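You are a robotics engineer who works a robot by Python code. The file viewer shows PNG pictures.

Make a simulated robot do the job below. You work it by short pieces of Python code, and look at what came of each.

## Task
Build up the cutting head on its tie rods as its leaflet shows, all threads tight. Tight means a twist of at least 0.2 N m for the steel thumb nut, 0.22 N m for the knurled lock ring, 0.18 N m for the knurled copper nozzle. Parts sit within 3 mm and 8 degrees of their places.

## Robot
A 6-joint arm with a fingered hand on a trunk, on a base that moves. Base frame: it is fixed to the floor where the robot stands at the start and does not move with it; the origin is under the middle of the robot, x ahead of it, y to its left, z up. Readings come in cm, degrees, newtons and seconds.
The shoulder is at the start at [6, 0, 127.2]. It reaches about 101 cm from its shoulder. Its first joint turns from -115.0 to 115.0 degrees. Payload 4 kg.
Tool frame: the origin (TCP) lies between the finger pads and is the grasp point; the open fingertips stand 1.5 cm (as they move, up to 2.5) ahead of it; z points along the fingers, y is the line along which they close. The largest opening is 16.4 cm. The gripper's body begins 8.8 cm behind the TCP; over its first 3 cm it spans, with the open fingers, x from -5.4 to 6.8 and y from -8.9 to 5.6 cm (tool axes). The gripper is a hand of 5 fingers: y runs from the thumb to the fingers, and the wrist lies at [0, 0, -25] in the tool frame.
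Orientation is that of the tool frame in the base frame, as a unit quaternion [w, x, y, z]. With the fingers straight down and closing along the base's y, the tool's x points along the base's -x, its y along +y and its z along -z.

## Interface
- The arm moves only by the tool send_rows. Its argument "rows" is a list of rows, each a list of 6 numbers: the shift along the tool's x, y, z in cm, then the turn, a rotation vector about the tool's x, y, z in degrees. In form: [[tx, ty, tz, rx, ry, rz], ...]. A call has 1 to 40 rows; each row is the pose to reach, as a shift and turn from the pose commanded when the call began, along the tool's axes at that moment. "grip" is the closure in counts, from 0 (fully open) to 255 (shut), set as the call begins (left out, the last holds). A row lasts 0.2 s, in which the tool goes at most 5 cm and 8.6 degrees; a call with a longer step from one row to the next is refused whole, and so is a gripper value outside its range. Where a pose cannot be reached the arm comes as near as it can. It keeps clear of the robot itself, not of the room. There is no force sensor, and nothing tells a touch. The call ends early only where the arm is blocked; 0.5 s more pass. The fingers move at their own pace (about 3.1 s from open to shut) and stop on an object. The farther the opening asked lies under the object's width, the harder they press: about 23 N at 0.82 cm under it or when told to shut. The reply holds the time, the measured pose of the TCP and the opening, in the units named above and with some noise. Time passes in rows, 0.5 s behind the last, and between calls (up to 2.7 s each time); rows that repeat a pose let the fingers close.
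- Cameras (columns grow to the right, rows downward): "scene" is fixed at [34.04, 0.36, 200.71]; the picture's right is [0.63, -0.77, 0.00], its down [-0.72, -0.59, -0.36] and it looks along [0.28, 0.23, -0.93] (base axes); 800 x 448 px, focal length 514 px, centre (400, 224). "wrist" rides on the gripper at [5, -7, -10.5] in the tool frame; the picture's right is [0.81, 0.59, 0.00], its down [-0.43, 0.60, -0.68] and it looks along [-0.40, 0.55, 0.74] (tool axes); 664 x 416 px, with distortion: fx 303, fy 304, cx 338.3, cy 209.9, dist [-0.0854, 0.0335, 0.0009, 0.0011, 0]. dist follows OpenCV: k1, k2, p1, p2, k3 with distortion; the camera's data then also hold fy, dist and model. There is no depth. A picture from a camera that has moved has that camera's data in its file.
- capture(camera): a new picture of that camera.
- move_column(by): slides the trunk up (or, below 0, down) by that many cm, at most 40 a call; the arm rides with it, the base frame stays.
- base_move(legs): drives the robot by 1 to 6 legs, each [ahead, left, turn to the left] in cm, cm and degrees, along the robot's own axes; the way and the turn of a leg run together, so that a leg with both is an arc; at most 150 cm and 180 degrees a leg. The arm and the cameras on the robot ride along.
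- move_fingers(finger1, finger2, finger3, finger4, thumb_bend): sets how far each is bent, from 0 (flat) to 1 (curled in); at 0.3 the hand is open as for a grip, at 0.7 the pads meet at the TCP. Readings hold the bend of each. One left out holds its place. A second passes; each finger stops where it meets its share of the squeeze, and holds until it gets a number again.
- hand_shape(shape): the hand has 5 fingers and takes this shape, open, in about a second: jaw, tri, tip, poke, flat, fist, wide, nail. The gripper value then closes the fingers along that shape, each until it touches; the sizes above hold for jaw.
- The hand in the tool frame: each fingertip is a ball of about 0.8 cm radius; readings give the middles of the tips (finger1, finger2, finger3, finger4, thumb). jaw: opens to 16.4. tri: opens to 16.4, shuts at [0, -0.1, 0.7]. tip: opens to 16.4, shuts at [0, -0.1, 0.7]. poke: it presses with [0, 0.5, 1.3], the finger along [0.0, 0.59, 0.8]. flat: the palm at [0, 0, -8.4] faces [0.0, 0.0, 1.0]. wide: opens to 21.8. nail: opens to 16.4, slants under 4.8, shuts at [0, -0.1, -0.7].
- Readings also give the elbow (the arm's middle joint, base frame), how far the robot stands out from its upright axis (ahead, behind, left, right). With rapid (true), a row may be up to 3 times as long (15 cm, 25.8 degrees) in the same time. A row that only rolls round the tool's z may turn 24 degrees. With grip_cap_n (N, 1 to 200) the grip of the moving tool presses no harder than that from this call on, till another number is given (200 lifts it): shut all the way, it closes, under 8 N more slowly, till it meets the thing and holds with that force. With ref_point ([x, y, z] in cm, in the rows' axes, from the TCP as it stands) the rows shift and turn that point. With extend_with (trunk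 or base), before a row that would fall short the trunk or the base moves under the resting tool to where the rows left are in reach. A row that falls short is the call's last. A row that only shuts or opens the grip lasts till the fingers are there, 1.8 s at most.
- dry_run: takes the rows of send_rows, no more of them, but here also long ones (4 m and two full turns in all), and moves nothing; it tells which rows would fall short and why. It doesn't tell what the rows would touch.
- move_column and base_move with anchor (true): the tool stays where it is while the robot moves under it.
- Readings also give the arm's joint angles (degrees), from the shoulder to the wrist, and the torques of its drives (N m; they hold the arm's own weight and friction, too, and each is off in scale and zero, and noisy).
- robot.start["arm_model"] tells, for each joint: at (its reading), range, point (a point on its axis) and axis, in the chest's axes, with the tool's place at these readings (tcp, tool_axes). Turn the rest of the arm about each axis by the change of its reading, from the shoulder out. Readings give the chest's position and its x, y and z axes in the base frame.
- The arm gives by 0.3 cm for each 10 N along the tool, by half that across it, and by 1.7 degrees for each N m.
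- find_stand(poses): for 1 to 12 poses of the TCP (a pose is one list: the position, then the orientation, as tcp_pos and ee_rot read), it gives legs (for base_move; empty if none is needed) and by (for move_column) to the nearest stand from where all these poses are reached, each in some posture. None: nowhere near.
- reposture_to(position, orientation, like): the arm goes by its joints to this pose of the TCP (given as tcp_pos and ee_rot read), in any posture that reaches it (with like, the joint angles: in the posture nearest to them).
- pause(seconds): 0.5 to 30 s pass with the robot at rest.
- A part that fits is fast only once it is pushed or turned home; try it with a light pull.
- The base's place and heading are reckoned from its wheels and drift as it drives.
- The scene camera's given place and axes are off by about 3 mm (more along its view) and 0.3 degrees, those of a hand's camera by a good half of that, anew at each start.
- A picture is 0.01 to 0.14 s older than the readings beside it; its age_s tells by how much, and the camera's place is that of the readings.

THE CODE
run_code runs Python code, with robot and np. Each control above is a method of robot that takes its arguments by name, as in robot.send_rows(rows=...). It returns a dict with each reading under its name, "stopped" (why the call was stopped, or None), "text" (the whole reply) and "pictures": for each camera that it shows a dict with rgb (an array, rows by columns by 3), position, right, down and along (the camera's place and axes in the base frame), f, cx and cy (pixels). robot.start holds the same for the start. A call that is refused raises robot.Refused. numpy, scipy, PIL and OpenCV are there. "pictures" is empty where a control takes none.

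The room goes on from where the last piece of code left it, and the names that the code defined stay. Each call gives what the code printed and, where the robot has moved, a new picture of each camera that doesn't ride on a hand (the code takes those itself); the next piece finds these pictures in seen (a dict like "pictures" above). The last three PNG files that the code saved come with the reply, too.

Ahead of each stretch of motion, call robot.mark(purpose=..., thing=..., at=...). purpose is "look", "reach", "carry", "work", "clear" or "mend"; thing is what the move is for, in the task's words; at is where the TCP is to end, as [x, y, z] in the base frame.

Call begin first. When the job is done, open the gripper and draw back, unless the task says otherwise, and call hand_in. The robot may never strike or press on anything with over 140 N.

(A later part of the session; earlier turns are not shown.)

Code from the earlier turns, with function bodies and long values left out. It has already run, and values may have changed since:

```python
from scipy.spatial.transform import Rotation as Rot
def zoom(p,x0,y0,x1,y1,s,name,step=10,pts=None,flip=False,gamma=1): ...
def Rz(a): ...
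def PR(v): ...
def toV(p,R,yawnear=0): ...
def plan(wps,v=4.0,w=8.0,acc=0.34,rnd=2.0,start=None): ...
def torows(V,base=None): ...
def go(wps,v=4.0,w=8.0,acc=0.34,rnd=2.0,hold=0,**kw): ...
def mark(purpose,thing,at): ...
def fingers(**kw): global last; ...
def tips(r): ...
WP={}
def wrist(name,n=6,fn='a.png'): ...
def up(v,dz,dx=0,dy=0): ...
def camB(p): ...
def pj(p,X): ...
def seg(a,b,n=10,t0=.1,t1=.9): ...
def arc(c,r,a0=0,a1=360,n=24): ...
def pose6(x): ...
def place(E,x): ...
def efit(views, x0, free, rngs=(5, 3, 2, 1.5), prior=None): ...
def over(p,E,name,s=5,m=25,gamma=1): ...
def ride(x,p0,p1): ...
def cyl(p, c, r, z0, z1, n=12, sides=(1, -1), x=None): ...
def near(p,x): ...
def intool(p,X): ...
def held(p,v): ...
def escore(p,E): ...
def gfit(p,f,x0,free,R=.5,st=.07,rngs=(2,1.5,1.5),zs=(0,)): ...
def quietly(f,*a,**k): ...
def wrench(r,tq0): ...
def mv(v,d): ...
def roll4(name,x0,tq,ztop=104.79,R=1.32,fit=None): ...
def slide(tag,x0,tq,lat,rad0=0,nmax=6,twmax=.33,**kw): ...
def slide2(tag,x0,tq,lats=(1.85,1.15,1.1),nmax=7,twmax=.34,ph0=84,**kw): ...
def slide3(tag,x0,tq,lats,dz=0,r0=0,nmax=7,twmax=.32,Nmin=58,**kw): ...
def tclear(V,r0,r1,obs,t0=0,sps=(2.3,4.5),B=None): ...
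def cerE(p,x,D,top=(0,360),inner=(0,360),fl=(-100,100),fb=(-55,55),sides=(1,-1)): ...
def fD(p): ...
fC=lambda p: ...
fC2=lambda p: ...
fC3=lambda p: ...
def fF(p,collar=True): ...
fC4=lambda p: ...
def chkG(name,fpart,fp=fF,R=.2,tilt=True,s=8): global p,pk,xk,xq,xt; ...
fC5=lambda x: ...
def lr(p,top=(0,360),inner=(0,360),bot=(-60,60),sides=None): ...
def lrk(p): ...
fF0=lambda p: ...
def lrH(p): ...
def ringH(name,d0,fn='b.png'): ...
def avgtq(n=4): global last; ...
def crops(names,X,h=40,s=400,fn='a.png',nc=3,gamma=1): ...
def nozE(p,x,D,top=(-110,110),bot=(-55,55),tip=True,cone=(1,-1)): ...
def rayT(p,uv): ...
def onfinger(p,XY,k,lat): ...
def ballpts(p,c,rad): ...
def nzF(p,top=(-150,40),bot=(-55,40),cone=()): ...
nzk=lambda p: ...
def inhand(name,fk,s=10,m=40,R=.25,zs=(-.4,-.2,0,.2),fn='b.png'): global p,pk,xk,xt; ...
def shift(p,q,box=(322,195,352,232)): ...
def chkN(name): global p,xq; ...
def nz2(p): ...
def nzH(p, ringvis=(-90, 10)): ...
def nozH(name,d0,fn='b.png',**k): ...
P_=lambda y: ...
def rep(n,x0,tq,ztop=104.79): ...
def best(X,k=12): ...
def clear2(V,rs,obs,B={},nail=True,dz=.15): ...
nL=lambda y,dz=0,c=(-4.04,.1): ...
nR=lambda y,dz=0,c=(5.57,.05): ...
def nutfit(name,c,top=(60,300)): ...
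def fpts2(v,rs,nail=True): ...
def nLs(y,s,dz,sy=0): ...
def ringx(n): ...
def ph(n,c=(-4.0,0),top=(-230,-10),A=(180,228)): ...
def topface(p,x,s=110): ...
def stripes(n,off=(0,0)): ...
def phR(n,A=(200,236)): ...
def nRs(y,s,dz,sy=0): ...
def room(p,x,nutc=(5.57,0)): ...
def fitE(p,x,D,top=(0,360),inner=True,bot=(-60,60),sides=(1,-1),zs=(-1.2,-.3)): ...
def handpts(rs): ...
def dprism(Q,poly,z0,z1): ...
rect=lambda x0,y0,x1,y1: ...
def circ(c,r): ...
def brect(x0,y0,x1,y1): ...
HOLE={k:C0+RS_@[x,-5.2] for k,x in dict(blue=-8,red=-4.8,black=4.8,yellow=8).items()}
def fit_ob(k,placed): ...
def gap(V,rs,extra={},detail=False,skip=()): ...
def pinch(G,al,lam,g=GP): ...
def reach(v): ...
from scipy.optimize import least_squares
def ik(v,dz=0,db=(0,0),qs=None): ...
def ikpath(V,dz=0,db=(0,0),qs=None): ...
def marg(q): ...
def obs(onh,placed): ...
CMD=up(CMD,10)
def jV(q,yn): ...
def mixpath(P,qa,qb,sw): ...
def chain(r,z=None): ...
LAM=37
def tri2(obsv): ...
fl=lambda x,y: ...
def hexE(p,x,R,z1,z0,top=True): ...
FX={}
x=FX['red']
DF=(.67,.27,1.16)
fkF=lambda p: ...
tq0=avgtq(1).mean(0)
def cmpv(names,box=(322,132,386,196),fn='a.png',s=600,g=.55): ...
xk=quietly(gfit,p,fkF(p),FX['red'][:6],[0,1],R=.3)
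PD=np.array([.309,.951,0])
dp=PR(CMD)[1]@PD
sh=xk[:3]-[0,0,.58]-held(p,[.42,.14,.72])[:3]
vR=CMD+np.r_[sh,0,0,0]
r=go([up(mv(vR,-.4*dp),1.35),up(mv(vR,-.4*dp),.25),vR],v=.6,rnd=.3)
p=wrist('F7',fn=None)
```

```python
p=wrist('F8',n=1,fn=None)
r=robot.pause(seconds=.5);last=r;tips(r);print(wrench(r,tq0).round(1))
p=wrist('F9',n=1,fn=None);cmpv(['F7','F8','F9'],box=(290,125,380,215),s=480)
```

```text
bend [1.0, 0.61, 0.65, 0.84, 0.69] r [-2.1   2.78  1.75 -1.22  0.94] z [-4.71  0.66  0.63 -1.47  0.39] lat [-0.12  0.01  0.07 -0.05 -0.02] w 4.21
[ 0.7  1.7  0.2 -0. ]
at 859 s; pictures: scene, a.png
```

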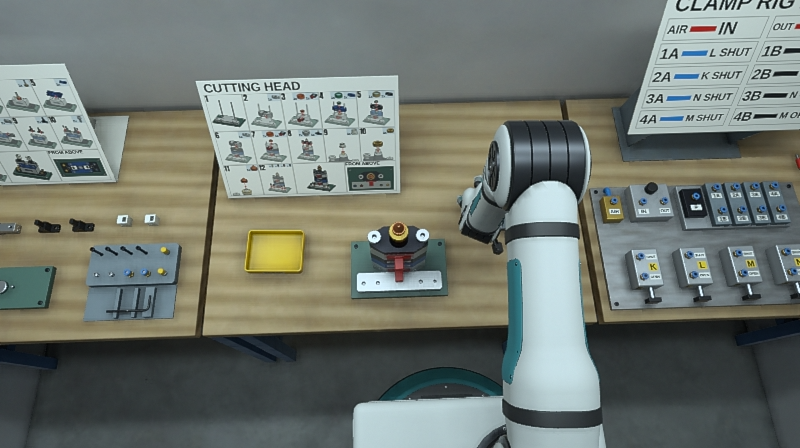

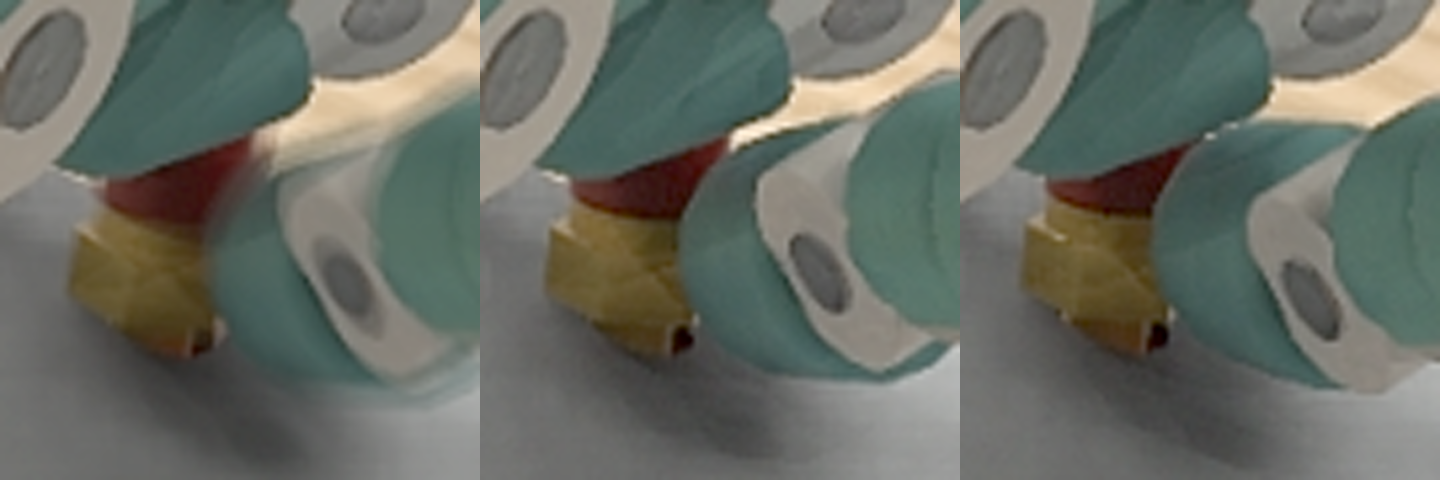

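```python
r=go([mv(CMD,-.5*dp)],v=.4);tips(r)
p=wrist('F10',n=2,fn=None);over(p,fkF(p)(xk),'b.png',s=8,m=45,gamma=.6);print(intool(p,xk[:3]-[0,0,.58]).round(2))
```

```text
t 860.1 meas [ 22.71  14.6   88.66  50.05  34.52 -13.52] d [0.05 0.05 0.15 0.05 0.21 0.34] w 3.49 q [2.7, 69.8, 0.0, 103.7, 21.8, -31.1, -75.5] tq [1.32, -24.52, 0.82, -2.0, 0.07, -0.98, -0.03] chest z 139.99 
bend [1.0, 0.61, 0.65, 0.84, 0.68] r [-2.1   2.78  1.75 -1.22  0.45] z [-4.71  0.66  0.63 -1.47 -0.37] lat [-0.12  0.01  0.07 -0.05 -0.02] w 3.49
[0.6  0.57 0.55]
at 860 s; pictures: scene, b.png
```

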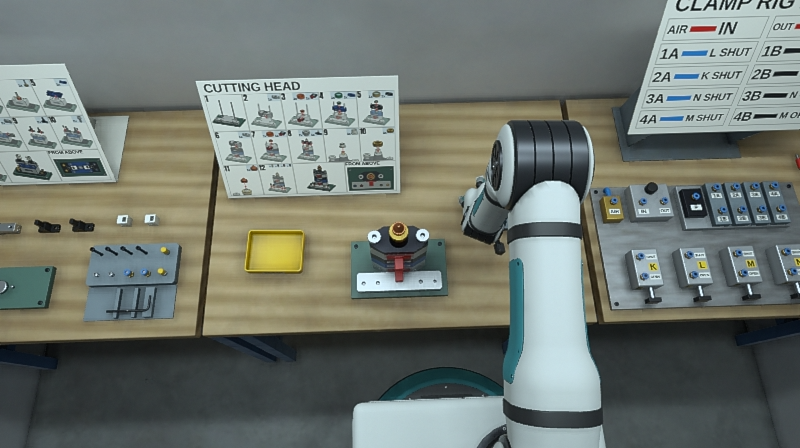

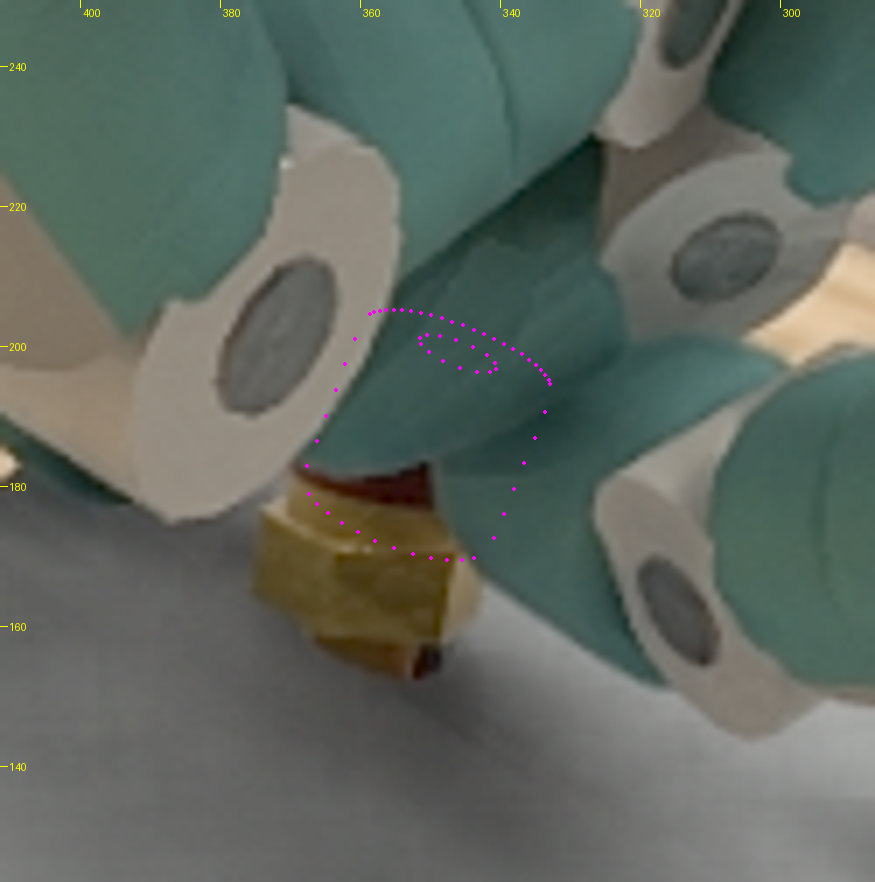

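```python
mark('mend','red fitting',CMD)
r=fingers(finger2=0.635,thumb_bend=0.635)
vR2=up(mv(CMD,.3*dp),.1)
r=go([vR2],v=.3,grip_cap_n=8);tips(r)
p=wrist('F11',n=4,fn=None)
fkL=lambda p:(lambda x:fitE(p,x,DF,top=(0,1),inner=False,bot=(-75,75),zs=(-1.1,-.55))[24:])
xk=quietly(gfit,p,fkL(p),xk,[0,1],R=.3);over(p,fkF(p)(xk),'b.png',s=8,m=45,gamma=.6);print(intool(p,xk[:3]-[0,0,.58]).round(2))
```

```text
bend [1.0, 0.63, 0.65, 0.84, 0.63] r [-2.1   2.25  1.75 -1.22  2.15] z [-4.71  0.58  0.63 -1.47  0.65] lat [-0.12  0.05  0.07 -0.05  0.05] w 4.75
t 862.4 meas [ 22.24  14.68  88.66  50.05  34.52 -13.52] d [-0.14  0.01  0.05  0.05  0.21  0.34] w 4.89 q [2.2, 69.7, 0.0, 103.7, 22.6, -31.0, -75.7] tq [1.21, -23.82, 0.69, -2.42, 0.12, -1.03, -0.08] chest z 139.99 
bend [1.0, 0.63, 0.65, 0.84, 0.63] r [-2.1   2.25  1.75 -1.22  2.16] z [-4.71  0.58  0.63 -1.47  0.6 ] lat [-0.12  0.05  0.07 -0.05  0.  ] w 4.89
fit [22.19 14.94 88.61  0.    0.    0.  ] med 0.11 in 0.96 sd [0.   0.01]
[0.39 0.26 0.84]
at 862 s; pictures: scene, b.png
```

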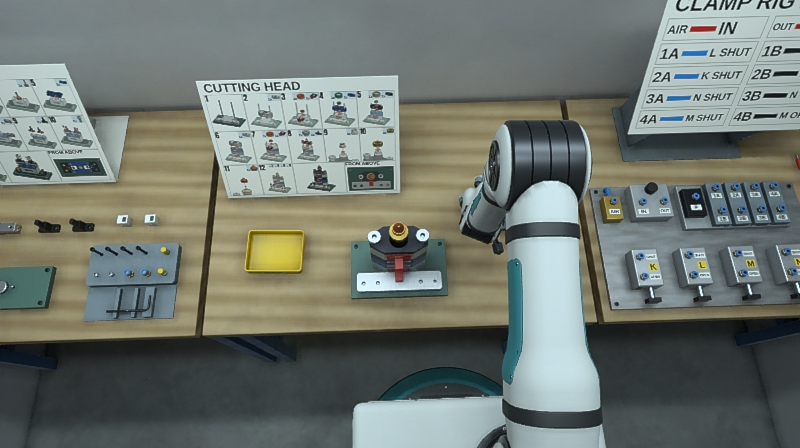

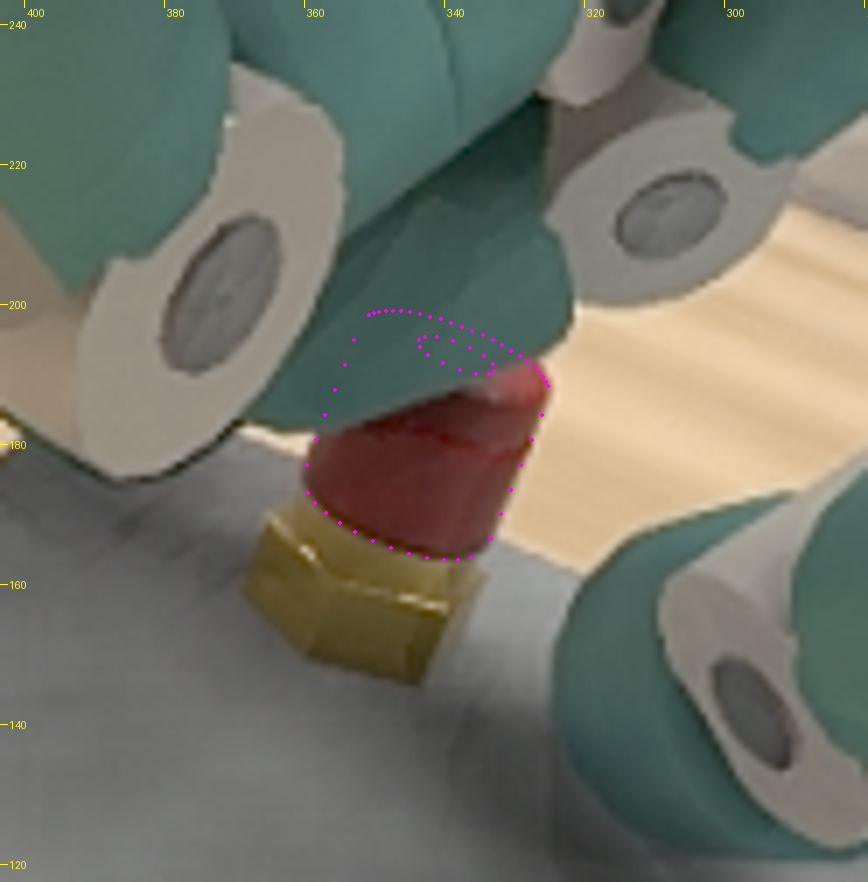

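```python
mark('reach','red fitting',CMD)
r=fingers(finger2=0.69,thumb_bend=0.685);print(wrench(r,tq0).round(1))
r=robot.pause(seconds=.5);last=r;tips(r)
p=wrist('F12',n=3,fn=None);over(p,fkF(p)(xk),'b.png',s=8,m=45,gamma=.6);print(intool(p,xk[:3]-[0,0,.58]).round(2))
```

```text
bend [1.0, 0.66, 0.65, 0.84, 0.7] r [-2.1   1.56  1.75 -1.22  1.28] z [-4.71  0.66  0.63 -1.47  0.62] lat [-0.12 -0.06  0.07 -0.05 -0.01] w 4.57
[ 0.1  0.1  0.  -0. ]
bend [1.0, 0.66, 0.65, 0.84, 0.7] r [-2.1   1.57  1.75 -1.22  1.2 ] z [-4.71  0.85  0.63 -1.47  0.6 ] lat [-0.12 -0.    0.07 -0.05  0.03] w 4.44
[0.38 0.24 0.84]
at 864 s; pictures: scene, b.png
```

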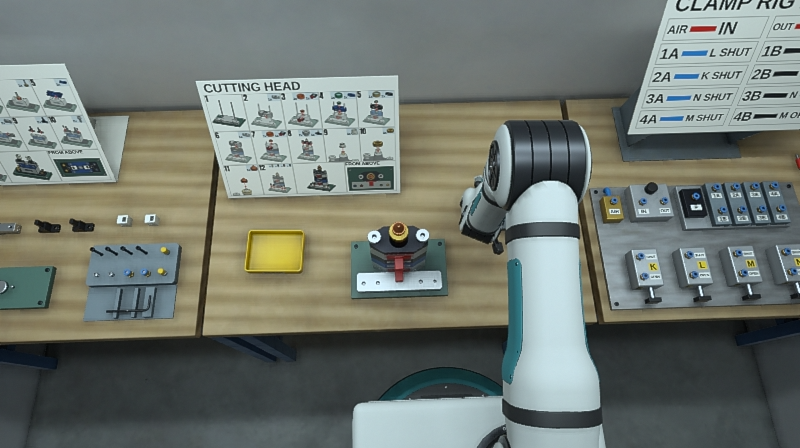

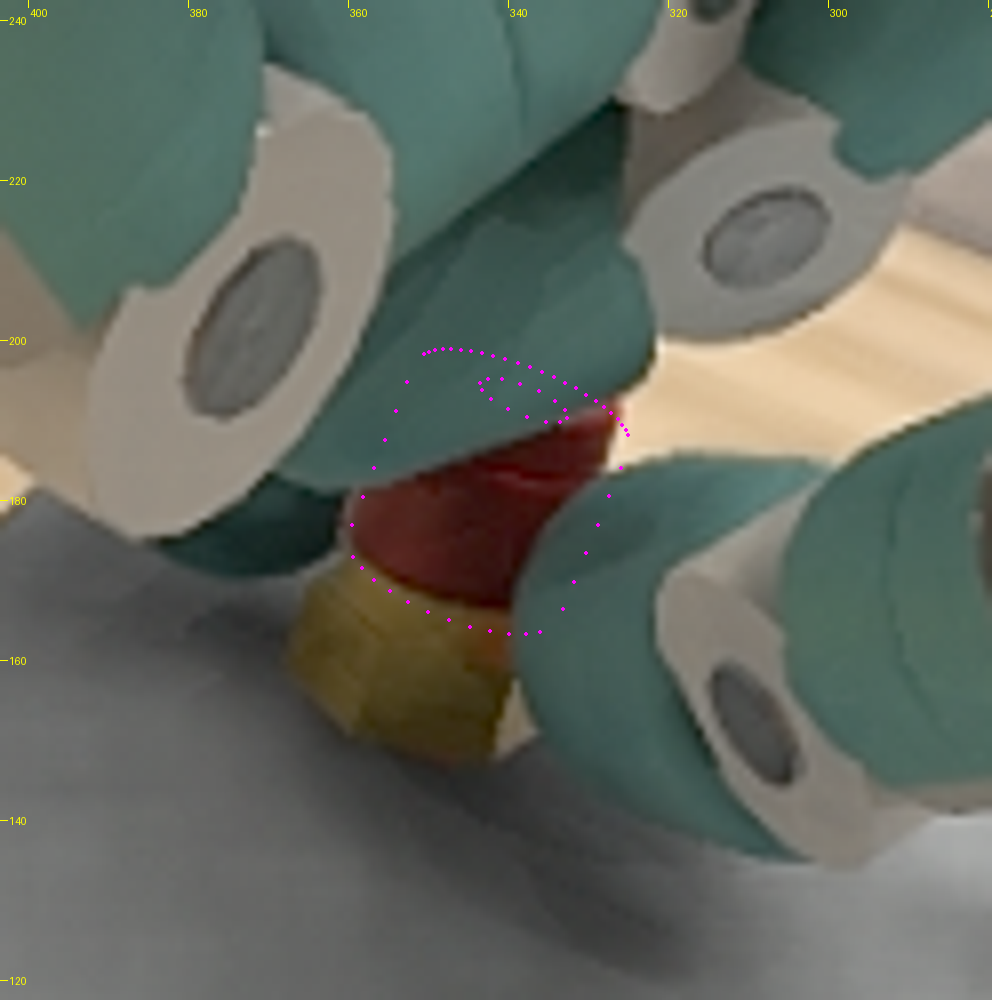

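```python
vH=pinch([*HOLE['red'],89.75],248,LAM);mark('carry','red fitting',vH)
r=go([up(CMD,2.6)],v=.8);tips(r)
p=wrist('F13',n=6,fn=None);xk=ride(xk,WP['F12'],p);over(p,fkF(p)(xk),'b.png',s=10,m=40,gamma=.6)
cmpv(['F13'],box=(315,120,395,200),s=960)
```

```text
t 865.7 meas [ 22.42  14.72  91.44  50.05  34.52 -13.52] d [0.04 0.06 0.23 0.05 0.21 0.34] w 4.36 q [2.5, 65.5, 0.0, 106.7, 23.0, -29.9, -76.5] tq [1.41, -23.47, 0.89, -2.38, 0.1, -0.91, -0.07] chest z 139.99 
bend [1.0, 0.65, 0.65, 0.84, 0.7] r [-2.1   1.6   1.75 -1.22  1.09] z [-4.71  0.88  0.63 -1.47  0.66] lat [-0.12  0.21  0.07 -0.05  0.05] w 4.36
at 866 s; pictures: scene, b.png, a.png
```

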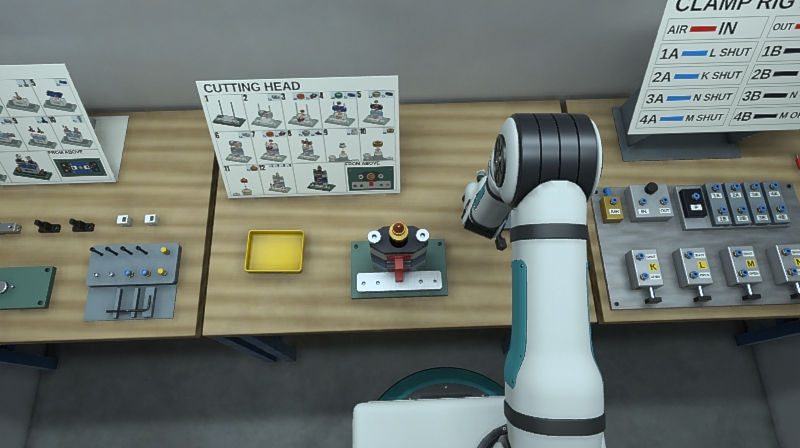

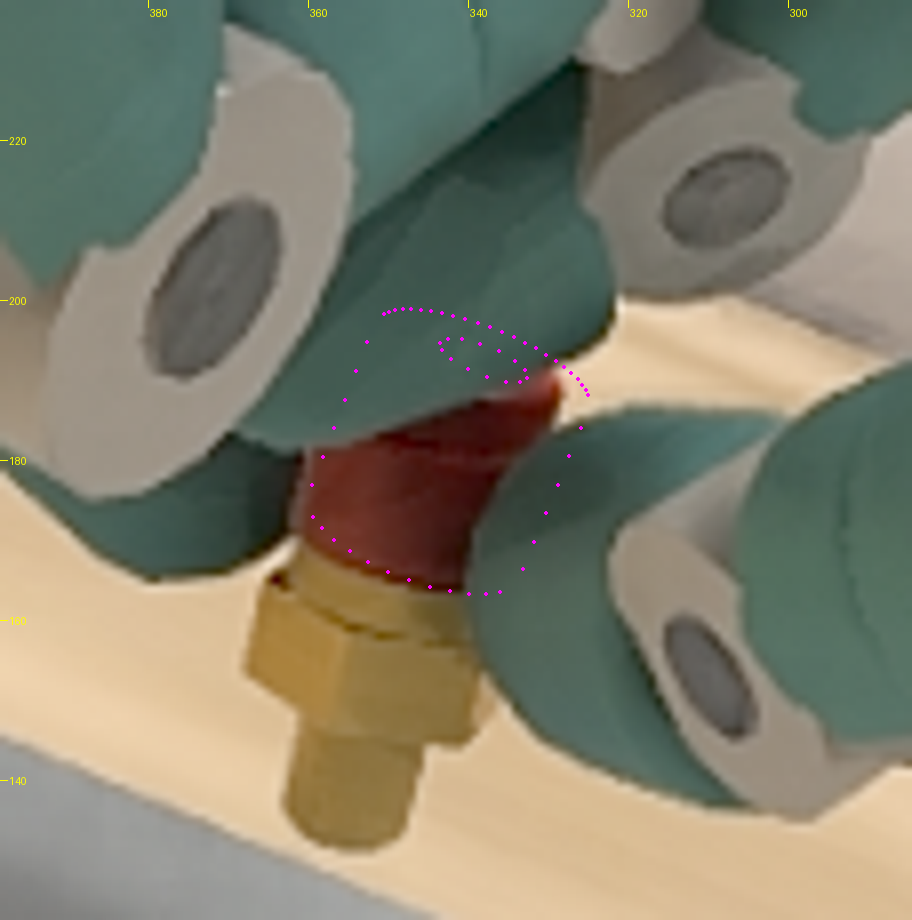

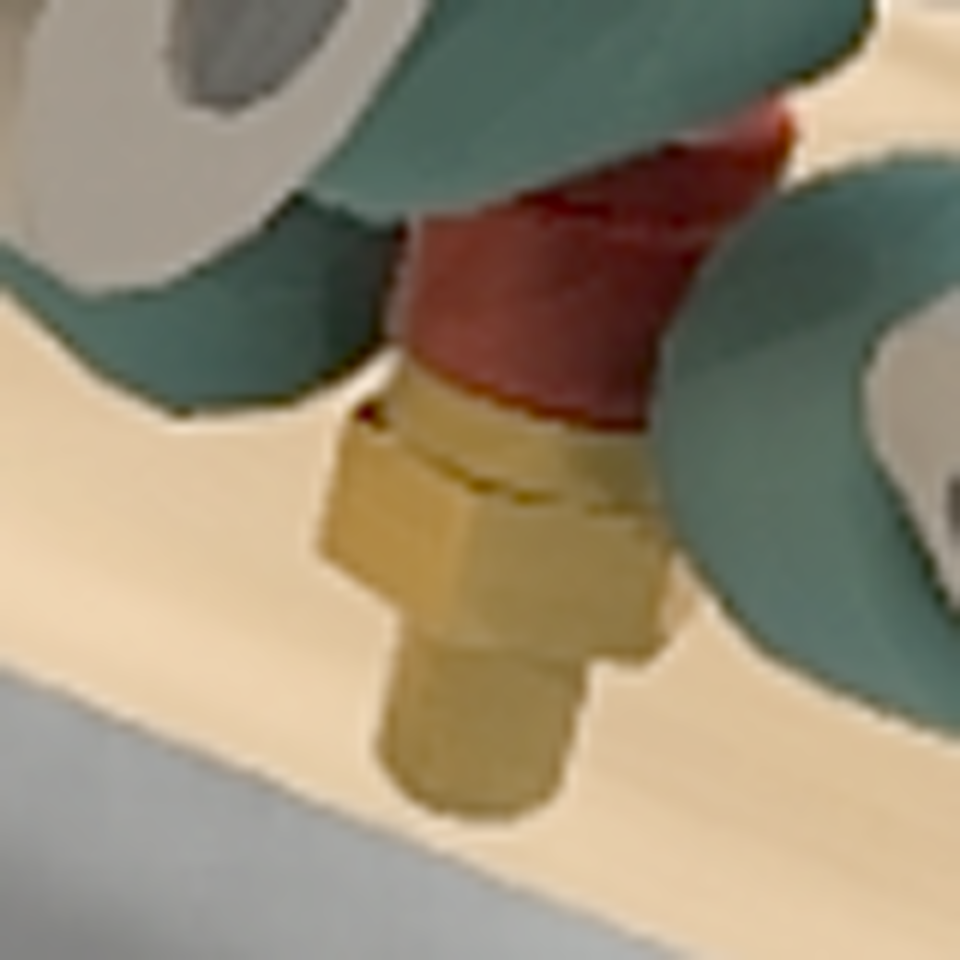

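```python
def fullE(p,x,rs=.39,Ls=3.0,capb=(-80,15),hexon=True,capsides=True):
    a=near(p,x);E=[place(arc([0,0,-1.16],.67,a+capb[0],a+capb[1],10),x),cyl(p,(0,0),rs,-Ls+.2,-2.45,5,x=x),place(arc([0,0,-Ls],rs-.07,a-60,a+60,9),x)]
    if capsides: E+=[cyl(p,(0,0),.67,-1.1,-.75,4,(-1,),x=x),cyl(p,(0,0),.67,-.3,-.05,3,(1,),x=x)]
    if hexon: E.append(hexE(p,x,.8,-1.46,-2.0))
    return np.concatenate(E)
p=WP['F13']
bs=max((escore(p,hexE(p,np.r_[xk[:3]+[dx,dy,0],y,0,0],.8,-1.46,-2.)),y,dx,dy) for y in range(0,60,4) for dx in np.arange(-.3,.31,.05) for dy in np.arange(-.3,.31,.05));print(bs)
x0=np.r_[xk[:3]+[bs[2],bs[3],0],bs[1],0,0,.39,3.0]
over(p,fullE(p,x0),'a.png',s=12,m=20,gamma=.6)
print(near(p,x0),camB(p)[0]-x0[:3])
```

```text
(np.float64(5.75679902304772), 52, np.float64(-5.551115123125783e-17), np.float64(-0.3))
-140.75241430191397 [  0.28474067 -13.07474118   4.29120359]
at 866 s; pictures: a.png
```

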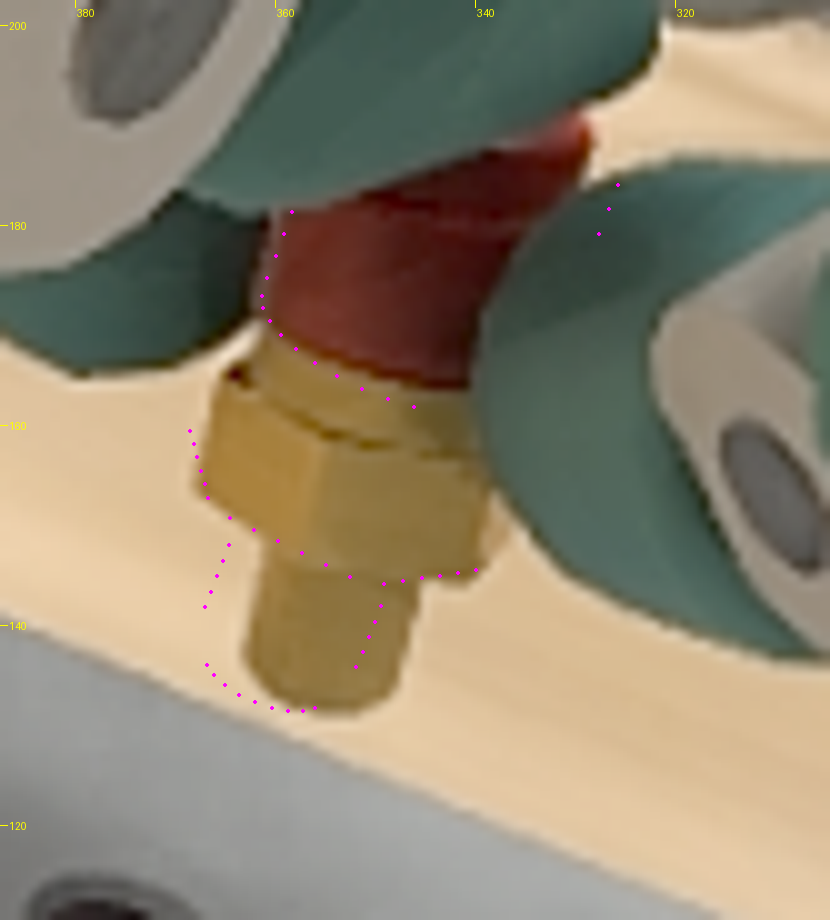

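```python
def tipmid(p):
    T=np.array(p['r']['fingertips']);return held(p,(T[1]+T[4])/2+[.08,.1,0])[:3]
def depthprior(p,w=8):
    M=tipmid(p);C=camB(p)[0];d=M-C;d[2]=0;d/=np.linalg.norm(d)
    def f(x):
        t,R=pose6(x);ax=R[:,2];q=t+ax*((M-t)@ax);return np.array([w*((q-M)@d)])
    return f
def offs(p,x):
    M=tipmid(p);t,R=pose6(x);return ((M-t)@R@Rz(x[3]).T).round(2)
def stubend(x,L=None): t,R=pose6(x);return t-R[:,2]*(LS if L is None else L)
def hexV(x,i,z): t,R=pose6(x);return t+R@[.8*np.cos(np.radians(60*i)),.8*np.sin(np.radians(60*i)),z]
p=WP['F13'];pr=depthprior(p)
def res(x): return np.r_[(pj(p,[hexV(x,3,-2),hexV(x,4,-2),hexV(x,5,-2),hexV(x,4,-1.46),stubend(x,3.0)])-[(368,153.8),(357.25,146.2),(340.2,143.8),(355.2,158.1),(355.5,135)]).ravel(),pr(x)]
s=least_squares(res,np.r_[xk[:3],10,0,0]);print(s.x.round(2),s.fun.round(1))
fF=lambda p,**k:(lambda x:fullE(p,x,*(x[6:8] if len(x)>6 else (RS,LS)),**k))
x=efit([(p,fF(p))],np.r_[s.x,.39,3.0],range(8),rngs=(2.5,2,1.5),prior=pr);over(p,fF(p)(x),'a.png',s=12,m=20,gamma=.6);print(offs(p,x))
```

```text
[22.2  14.79 91.14 19.81  0.56 -8.09] [-0.2  0.7  0.2  0.1  0.2  0.8 -0.2 -1.  -0.  -0.7 -0. ]
Traceback (most recent call last):
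  File "code386", line 16, in <module>
    x=efit([(p,fF(p))],np.r_[s.x,.39,3.0],range(8),rngs=(2.5,2,1.5),prior=pr);over(p,fF(p)(x),'a.png',s=12,m=20,gamma=.6);print(offs(p,x))
  File "code15", line 45, in efit
    s=least_squares(res,x[free],loss='cauchy',f_scale=.5,diff_step=None,x_scale='jac');x[free]=s.x
  File "code15", line 42, in res
    o=[((pj(p,f(z)[:,:3])-q)*n).sum(1)*w for (p,f),(q,n,w) in zip(views,obs)]
         ~~~~~~~~~~~~~~~~^~
ValueError: operands could not be broadcast together with shapes (54,2) (48,2)
at 866 s; pictures: none, as the robot has not moved
```

```python
def fF(p,x0,capb=(-80,15),stub=True,hexb=True,capsides=True,stubz=(-2.8,-2.45),end=True):
    a=near(p,x0);V=[np.array([.8*np.cos(np.radians(60*i)),.8*np.sin(np.radians(60*i))]) for i in range(7)]
    H=np.concatenate([seg([*V[i],-2.0],[*V[i+1],-2.0],6,.12,.88) for i in range(6) if np.cos(np.radians(60*i+30-a))>0.45])
    def f(x):
        rs,Ls=x[6:8] if len(x)>6 else (RS,LS);a=near(p,x);E=[place(arc([0,0,-1.16],.67,a+capb[0],a+capb[1],10),x)]
        if stub: E.append(cyl(p,(0,0),rs,*stubz,5,x=x))
        if stub and end: E.append(place(arc([0,0,-Ls],rs-.05,a-60,a+60,9),x))
        if capsides: E+=[cyl(p,(0,0),.67,-1.1,-.75,4,(-1,),x=x),cyl(p,(0,0),.67,-.3,-.05,3,(1,),x=x)]
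        if hexb: E.append(place(H,x))
        return np.concatenate(E)
    return f
f=fF(p,s.x);x=efit([(p,f)],np.r_[s.x,.39,3.0],range(8),rngs=(2.5,2,1.5),prior=pr);over(p,f(x),'a.png',s=12,m=20,gamma=.6);print(offs(p,x))
```

```text
fit [22.18 14.61 91.24 13.07 -6.58 -8.77  0.37  2.85] med 0.13 in 0.94 sd [0.01 0.12 0.06 3.49 1.28 0.2  0.01 0.02]
[ 0.01  0.27 -0.73]
at 866 s; pictures: a.png
```

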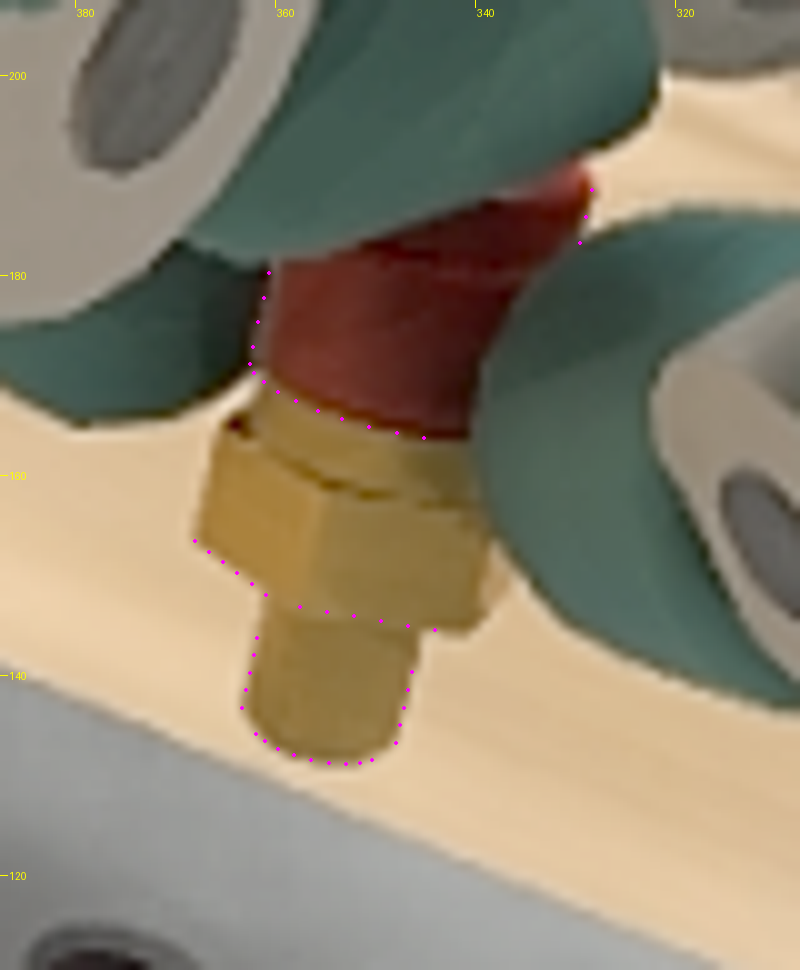

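```python
RS,LS=.38,2.95
pr=depthprior(p,30);x1=efit([(p,f)],np.r_[s.x[:4],-3,-8.5,.38,2.95],range(8),rngs=(2,1.5),prior=pr);print(offs(p,x1),stubend(x1,x1[7]).round(2),stubend(x,x[7]).round(2))
def handfor(x,top,th,v=None,frac=1):
    # hand pose that stands the held fitting (pose x at hand pose v) upright with its top at `top`, turned by th about the vertical
    v=CMD if v is None else v
    D=Rz(th)@Rot.from_rotvec(-frac*np.radians([x[4],x[5],0])).as_matrix();t,R=PR(v)
    return toV(np.array(top)+D@(t-x[:3]),D@R,v[3]+th)
RSg=['c10',1.6,1.75,'c84',1.1];RSo=['c10',2.25,1.75,'c84',2.2]
for fr in (1,.6):
  for th in range(-30,21,5):
    print(fr,th,[gap(handfor(x1,[*HOLE['red'],z],th,frac=fr),RSo,detail=1.1) for z in (90.3,91.8)])
```

```text
fit [22.17 14.89 91.11 13.85 -8.28 -8.88  0.37  2.84] med 0.19 in 0.92 sd [0.01 0.02 0.01 4.14 1.07 0.25 0.   0.02]
[ 0.03  0.   -0.63] [22.61 14.48 88.34] [22.61 14.29 88.45]
1 -30 [{'stack': (0.5, 2), 'fl1': (0.63, 2), 'man': (-0.18, 4)}, {'stack': (0.5, 2), 'fl1': (1.02, 2)}]
1 -25 [{'stack': (0.53, 2), 'fl1': (0.71, 2), 'man': (-0.18, 4)}, {'stack': (0.53, 2), 'fl1': (1.09, 2)}]
1 -20 [{'stack': (0.55, 2), 'fl1': (0.81, 2), 'man': (-0.18, 4)}, {'stack': (0.55, 2)}]
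1 -15 [{'stack': (0.59, 2), 'fl1': (0.92, 2), 'man': (-0.18, 4)}, {'stack': (0.59, 2)}]
1 -10 [{'stack': (0.64, 2), 'fl1': (1.04, 2), 'man': (-0.18, 4)}, {'stack': (0.64, 2)}]
1 -5 [{'stack': (0.7, 2), 'man': (-0.18, 4)}, {'stack': (0.7, 2)}]
1 0 [{'stack': (0.77, 2), 'h1': (1.02, 4), 'man': (-0.18, 4)}, {'stack': (0.77, 2), 'h1': (1.01, 4)}]
1 5 [{'stack': (0.84, 2), 'h1': (0.83, 4), 'man': (-0.18, 4)}, {'stack': (0.84, 2), 'h1': (0.81, 4)}]
1 10 [{'stack': (0.93, 2), 'h1': (0.58, 4), 'man': (-0.18, 4)}, {'stack': (0.93, 2), 'h1': (0.58, 4), 'h2': (0.89, 3)}]
1 15 [{'stack': (1.02, 2), 'h1': (0.35, 4), 'man': (-0.18, 4)}, {'stack': (1.02, 2), 'h1': (0.34, 4), 'h2': (0.63, 3)}]
1 20 [{'h1': (0.07, 4), 'man': (-0.18, 4)}, {'h1': (0.07, 4), 'h2': (0.38, 3)}]
0.6 -30 [{'stack': (0.35, 2), 'fl1': (0.62, 2), 'man': (0.01, 4)}, {'stack': (0.35, 2), 'fl1': (0.96, 2)}]
0.6 -25 [{'stack': (0.42, 2), 'fl1': (0.71, 2), 'man': (0.01, 4)}, {'stack': (0.42, 2), 'fl1': (1.04, 2)}]
0.6 -20 [{'stack': (0.51, 2), 'fl1': (0.82, 2), 'man': (0.01, 4)}, {'stack': (0.51, 2)}]
0.6 -15 [{'stack': (0.57, 2), 'fl1': (0.93, 2), 'man': (0.01, 4)}, {'stack': (0.57, 2)}]
0.6 -10 [{'stack': (0.62, 2), 'fl1': (1.06, 2), 'man': (0.01, 4)}, {'stack': (0.62, 2)}]
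0.6 -5 [{'stack': (0.68, 2), 'man': (0.01, 4)}, {'stack': (0.68, 2)}]
0.6 0 [{'stack': (0.75, 2), 'h1': (0.98, 4), 'man': (0.01, 4)}, {'stack': (0.75, 2), 'h1': (0.98, 4)}]
0.6 5 [{'stack': (0.84, 2), 'h1': (0.77, 4), 'man': (0.01, 4)}, {'stack': (0.84, 2), 'h1': (0.77, 4), 'h2': (0.89, 3)}]
0.6 10 [{'stack': (0.93, 2), 'h1': (0.56, 4), 'man': (0.01, 4)}, {'stack': (0.93, 2), 'h1': (0.57, 4), 'h2': (0.61, 3)}]
0.6 15 [{'stack': (1.03, 2), 'h1': (0.31, 4), 'man': (0.01, 4)}, {'stack': (1.03, 2), 'h1': (0.32, 4), 'h2': (0.35, 3)}]
0.6 20 [{'h1': (0.05, 4), 'h2': (0.84, 3), 'man': (0.01, 4)}, {'h1': (0.1, 4), 'h2': (0.11, 3)}]
at 866 s; pictures: none, as the robot has not moved
```

```python
def hexM(p,x0,top=True,vert=True,cmin=.45):
    a=near(p,x0);fs=[i for i in range(6) if np.cos(np.radians(60*i+30-a))>cmin]
    vs=[i for i in range(6) if np.cos(np.radians(60*i-a))>.8]
    sil=[max(range(6),key=lambda i:sg*np.sin(np.radians(60*i-a))) for sg in ((-1,1) if vert=='both' else (-1,))]
    def g(R,z1,z0):
        V=[np.array([R*np.cos(np.radians(60*i)),R*np.sin(np.radians(60*i))]) for i in range(7)]
        E=[seg([*V[i],z0],[*V[i+1],z0],6,.12,.88) for i in fs]
        if vert: E+=[seg([*V[i],z0],[*V[i],z1],4,.15,.85) for i in sil]
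        return np.concatenate(E)
    return g
for n,xy in [('F2',(22.24,14.75)),('F6',(22.1,14.89)),('F11',(22.19,14.94))]:
    p=WP[n];x0=np.r_[xy,88.61,0,0,0]
    y=max(range(0,60,2),key=lambda y:escore(p,hexE(p,np.r_[xy,88.61,y,0,0],.8,-1.46,-2.)));x0[3]=y
    g=hexM(p,x0,vert='both');fk_=fkF(p) if n!='F11' else fkL(p)
    f_=lambda x:np.r_[fk_(x[:6]),place(g(x[6],-1.5,x[7]),x[:6])]
    xx=efit([(p,f_)],np.r_[x0,.8,-2.],[0,1,3,6,7],rngs=(2,1.5,1.2))
over(p,f_(xx),'a.png',s=12,m=20,gamma=.6)
```

```text
fit [22.24 14.74 88.61 29.36  0.    0.    0.79 -2.07] med 0.09 in 1.0 sd [0.   0.01 1.76 0.01 0.01]
fit [22.1  14.9  88.61 17.56  0.    0.    0.8  -2.08] med 0.15 in 0.98 sd [0.   0.01 1.8  0.01 0.01]
fit [22.19 14.95 88.61 18.94  0.    0.    0.8  -2.07] med 0.1 in 1.0 sd [0.   0.01 2.04 0.01 0.01]
at 866 s; pictures: a.png
```

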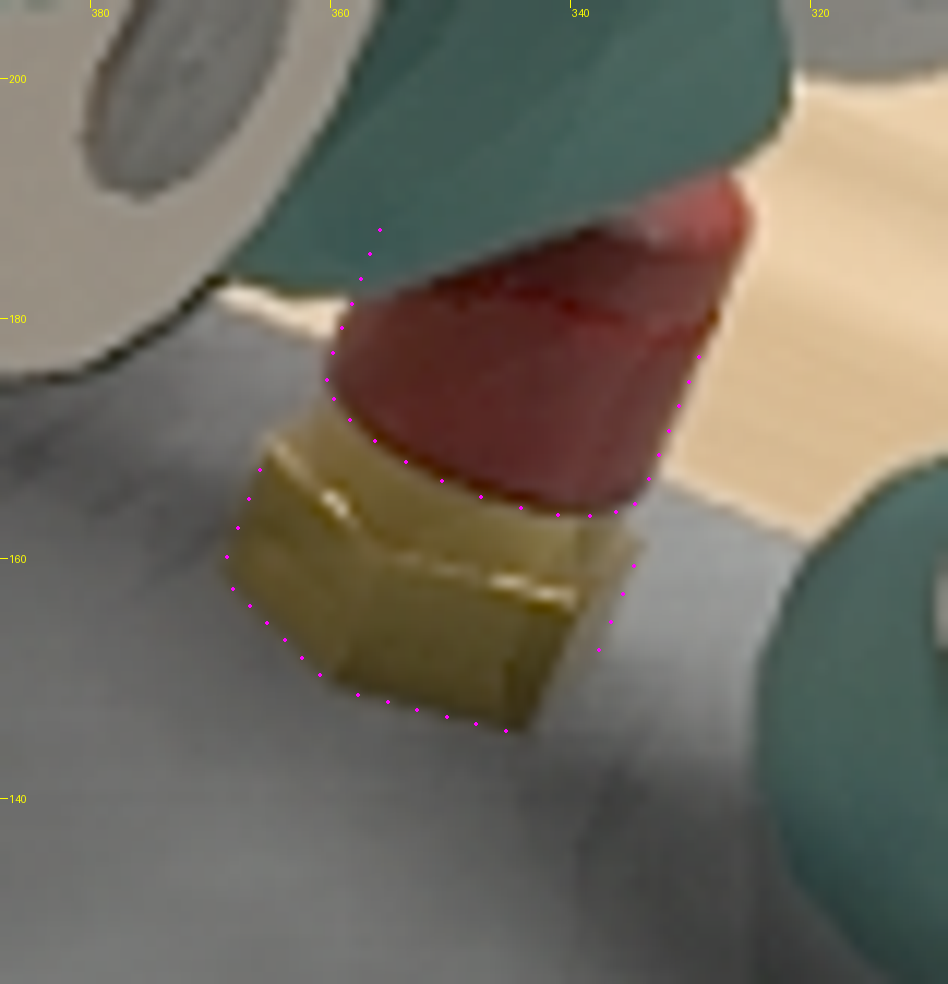

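```python
def fF(p,x0,capb=(-80,15),stub=True,hexb=True,capsides=True,stubz=(-2.8,-2.5),end=True):
    g=hexM(p,x0)(.8,-1.5,-2.07)
    def f(x):
        rs,Ls=x[6:8] if len(x)>6 else (RS,LS);a=near(p,x);E=[place(arc([0,0,-1.16],.67,a+capb[0],a+capb[1],12),x)]
        if stub: E.append(cyl(p,(0,0),rs,*stubz,5,x=x))
        if stub and end: E.append(place(arc([0,0,-Ls],rs-.05,a-70,a+70,11),x))
        if capsides: E+=[cyl(p,(0,0),.67,-1.1,-.75,4,(-1,),x=x),cyl(p,(0,0),.67,-.3,-.1,3,(1,),x=x),place(arc([0,0,0],.65,a+105,a+125,3),x)]
        if hexb: E.append(place(g,x))
        return np.concatenate(E)
    return f
p=WP['F13'];pr=depthprior(p,30)
for lx0 in (-8,0):
    x0=np.r_[x1[:3],17,lx0,-8.8,.38,2.95];f=fF(p,x0);x=efit([(p,f)],x0,range(8),rngs=(2,1.5,1.2),prior=pr);print(offs(p,x),stubend(x,x[7]).round(2))
over(p,f(x),'a.png',s=14,m=14,gamma=.6)
```

```text
fit [22.17 14.83 91.17 21.76 -2.02 -8.51  0.38  2.97] med 0.11 in 0.98 sd [0.01 0.01 0.01 1.85 0.82 0.22 0.   0.02]
[ 0.03 -0.   -0.69] [22.61 14.72 88.24]
fit [22.17 14.83 91.17 21.76 -2.02 -8.51  0.38  2.97] med 0.11 in 0.98 sd [0.01 0.01 0.01 1.85 0.82 0.22 0.   0.02]
[ 0.03 -0.   -0.69] [22.61 14.72 88.24]
at 866 s; pictures: a.png
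```

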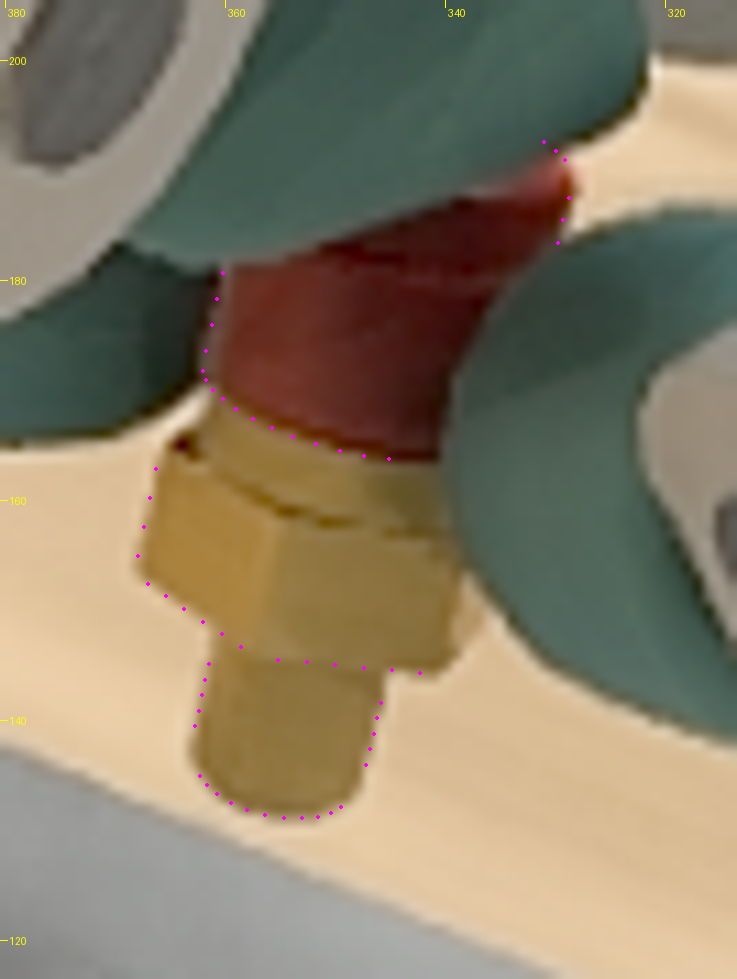

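```python
RS,LS=.38,2.97;xk=x[:6].copy();pk=WP['F13']
def route(top_pts,th,x=None,fr=None):
    x=xk if x is None else x;n=len(top_pts)
    return [handfor(x,t_,th*(min(1,(i+1)/max(1,n-1)) if fr is None else fr[i]),frac=min(1,(i+1)/2)) for i,t_ in enumerate(top_pts)]
h=HOLE['red'];W_=route([[19,6,93.5],[12,-9,94],[3,-11.5,94],[h[0]-.5,-10,93.8],[h[0]-.25,h[1]-.5,92.6]],0)
V=plan(W_,v=3.0,rnd=2.5);print(len(V))
print([gap(v,RSg,obs(['black','blue','yellow'],[]))[0] for v in V])
Q=ikpath(V);print(np.array([marg(q).min() for q in Q]).round(0),Q[:,5].round(0),Q[-1].round(0))
print(robot.dry_run(rows=torows(V))['text'])
```

```text
18
[2.98, 3.76, 4.46, 4.8, 3.97, 3.51, 2.81, 3.77, 4.36, 4.32, 4.69, 3.33, 2.63, 2.51, 3.51, 2.97, 1.49, 0.87]
[39. 35. 30. 25. 21. 17. 13. 10.  7.  5.  5.  6.  7. 10. 13. 17. 19. 20.] [-31. -33. -36. -39. -43. -46. -50. -54. -57. -60. -59. -56. -53. -49. -46. -43. -42. -42.] [-45.  62.   0. 127.  47. -42. -47.]
every row is in reach
fingertips at the last pose, as now bent (base frame): [[52.2, 20.5, 97.7], [52.4, 23.1, 91.8], [54.1, 23.0, 93.1], [51.1, 21.6, 93.4], [53.3, 20.7, 91.9]]
at 866 s; pictures: scene
```

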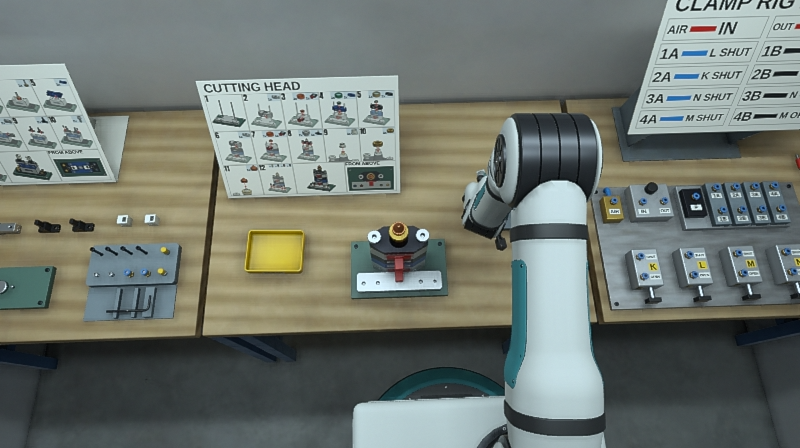

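```python
W_=route([[19,6,93.5],[12,-9,94],[3,-11.5,94],[h[0]-.7,-10,93.6],[h[0]-.3,h[1]-.9,92.5]],0)
r=go(W_,v=2.6,acc=.25,rnd=2.5);tips(r)
p=wrist('F14')
```

```text
t 870.3 meas [-4.12 -6.34 92.61 47.27 36.22 -6.15] d [ 0.05 -0.06  0.11  0.16  0.23  0.38] w 4.36 q [-45.5, 61.6, 0.0, 127.8, 46.0, -42.8, -45.4] tq [1.1, -19.87, 0.81, 0.32, 0.09, -1.03, 0.0] chest z 139.9 
bend [1.0, 0.65, 0.65, 0.84, 0.7] r [-2.1   1.6   1.75 -1.22  1.09] z [-4.71  0.88  0.63 -1.47  0.66] lat [-0.12  0.21  0.07 -0.05  0.05] w 4.36
at 870 s; pictures: scene, a.png
```

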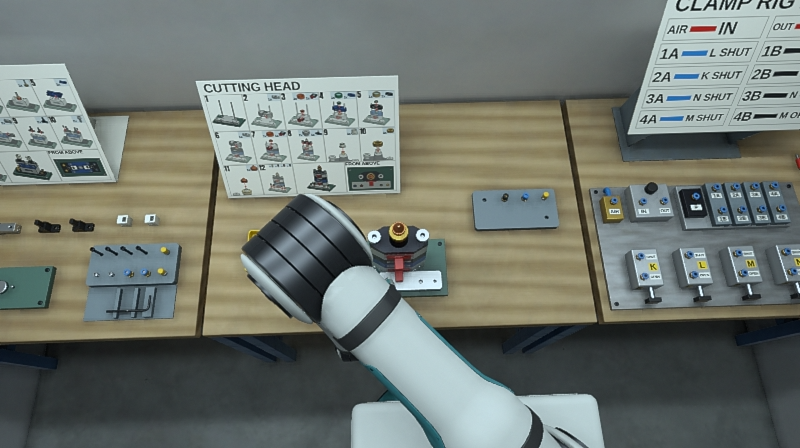

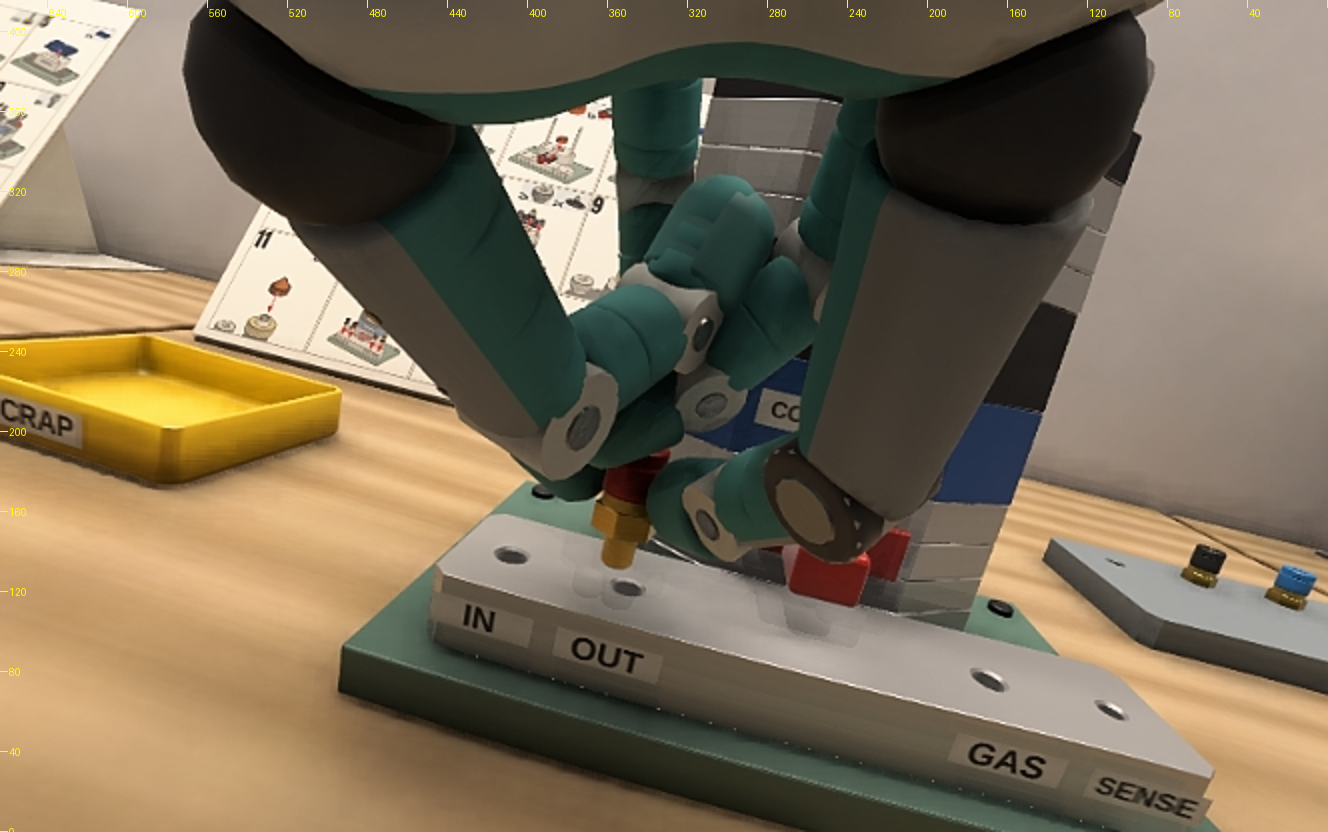

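```python
p=wrist('F14',n=16,fn=None)
xk=ride(xk,pk,p);pk=p;pr=depthprior(p,30);f=fF(p,xk);xk=efit([(p,f)],xk,range(6),rngs=(2,1.5,1.2),prior=pr);print(offs(p,xk),stubend(xk).round(2))
HR={'blue':.53,'red':.53,'black':.53,'yellow':.45}
def holesE(ks,rr=None):
    def f(y):
        R=Rz(y[3]);return np.concatenate([arc(R@np.r_[HOLE[k]-HOLE['red'],0]+y[:3],HR[k]+y[4],0,360,20) for k in ks])
    return f
fh=holesE(list(HOLE));y=quietly(gfit,p,fh,np.r_[HOLE['red'],88.2,0,0],[0,1,2,3,4],R=.5,zs=(-.2,0,.2))
over(p,np.r_[fh(y),f(xk)],'a.png',s=4,m=25,gamma=.8)
def enh(p,box,fn,s=12,lo=None,hi=None,pts=None):
    x0,y0,x1,y1=box;a=p['rgb'].astype(float);g=a[y0:y1,x0:x1];lo=np.percentile(g,lo or 20);hi=np.percentile(g,hi or 99.5)
    zoom(np.clip((a-lo)/(hi-lo)*255,0,255).astype(np.uint8),x0,y0,x1,y1,s,fn,step=10,pts=pts,flip=True)
enh(p,(325,95,395,150),'b.png',s=16,lo=30,hi=99)
```

```text
fit [-4.38 -6.26 92.43 24.38 -0.21 -0.53] med 0.09 in 0.98 sd [0.01 0.01 0.01 1.77 0.33 0.21]
[ 0.04  0.   -0.69] [-4.35 -6.27 89.46]
fit [-4.01 -5.12 88.22  0.03 -0.16] med 0.17 in 0.92 sd [0.01 0.01 0.01 0.05 0.  ]
at 870 s; pictures: a.png, b.png
```

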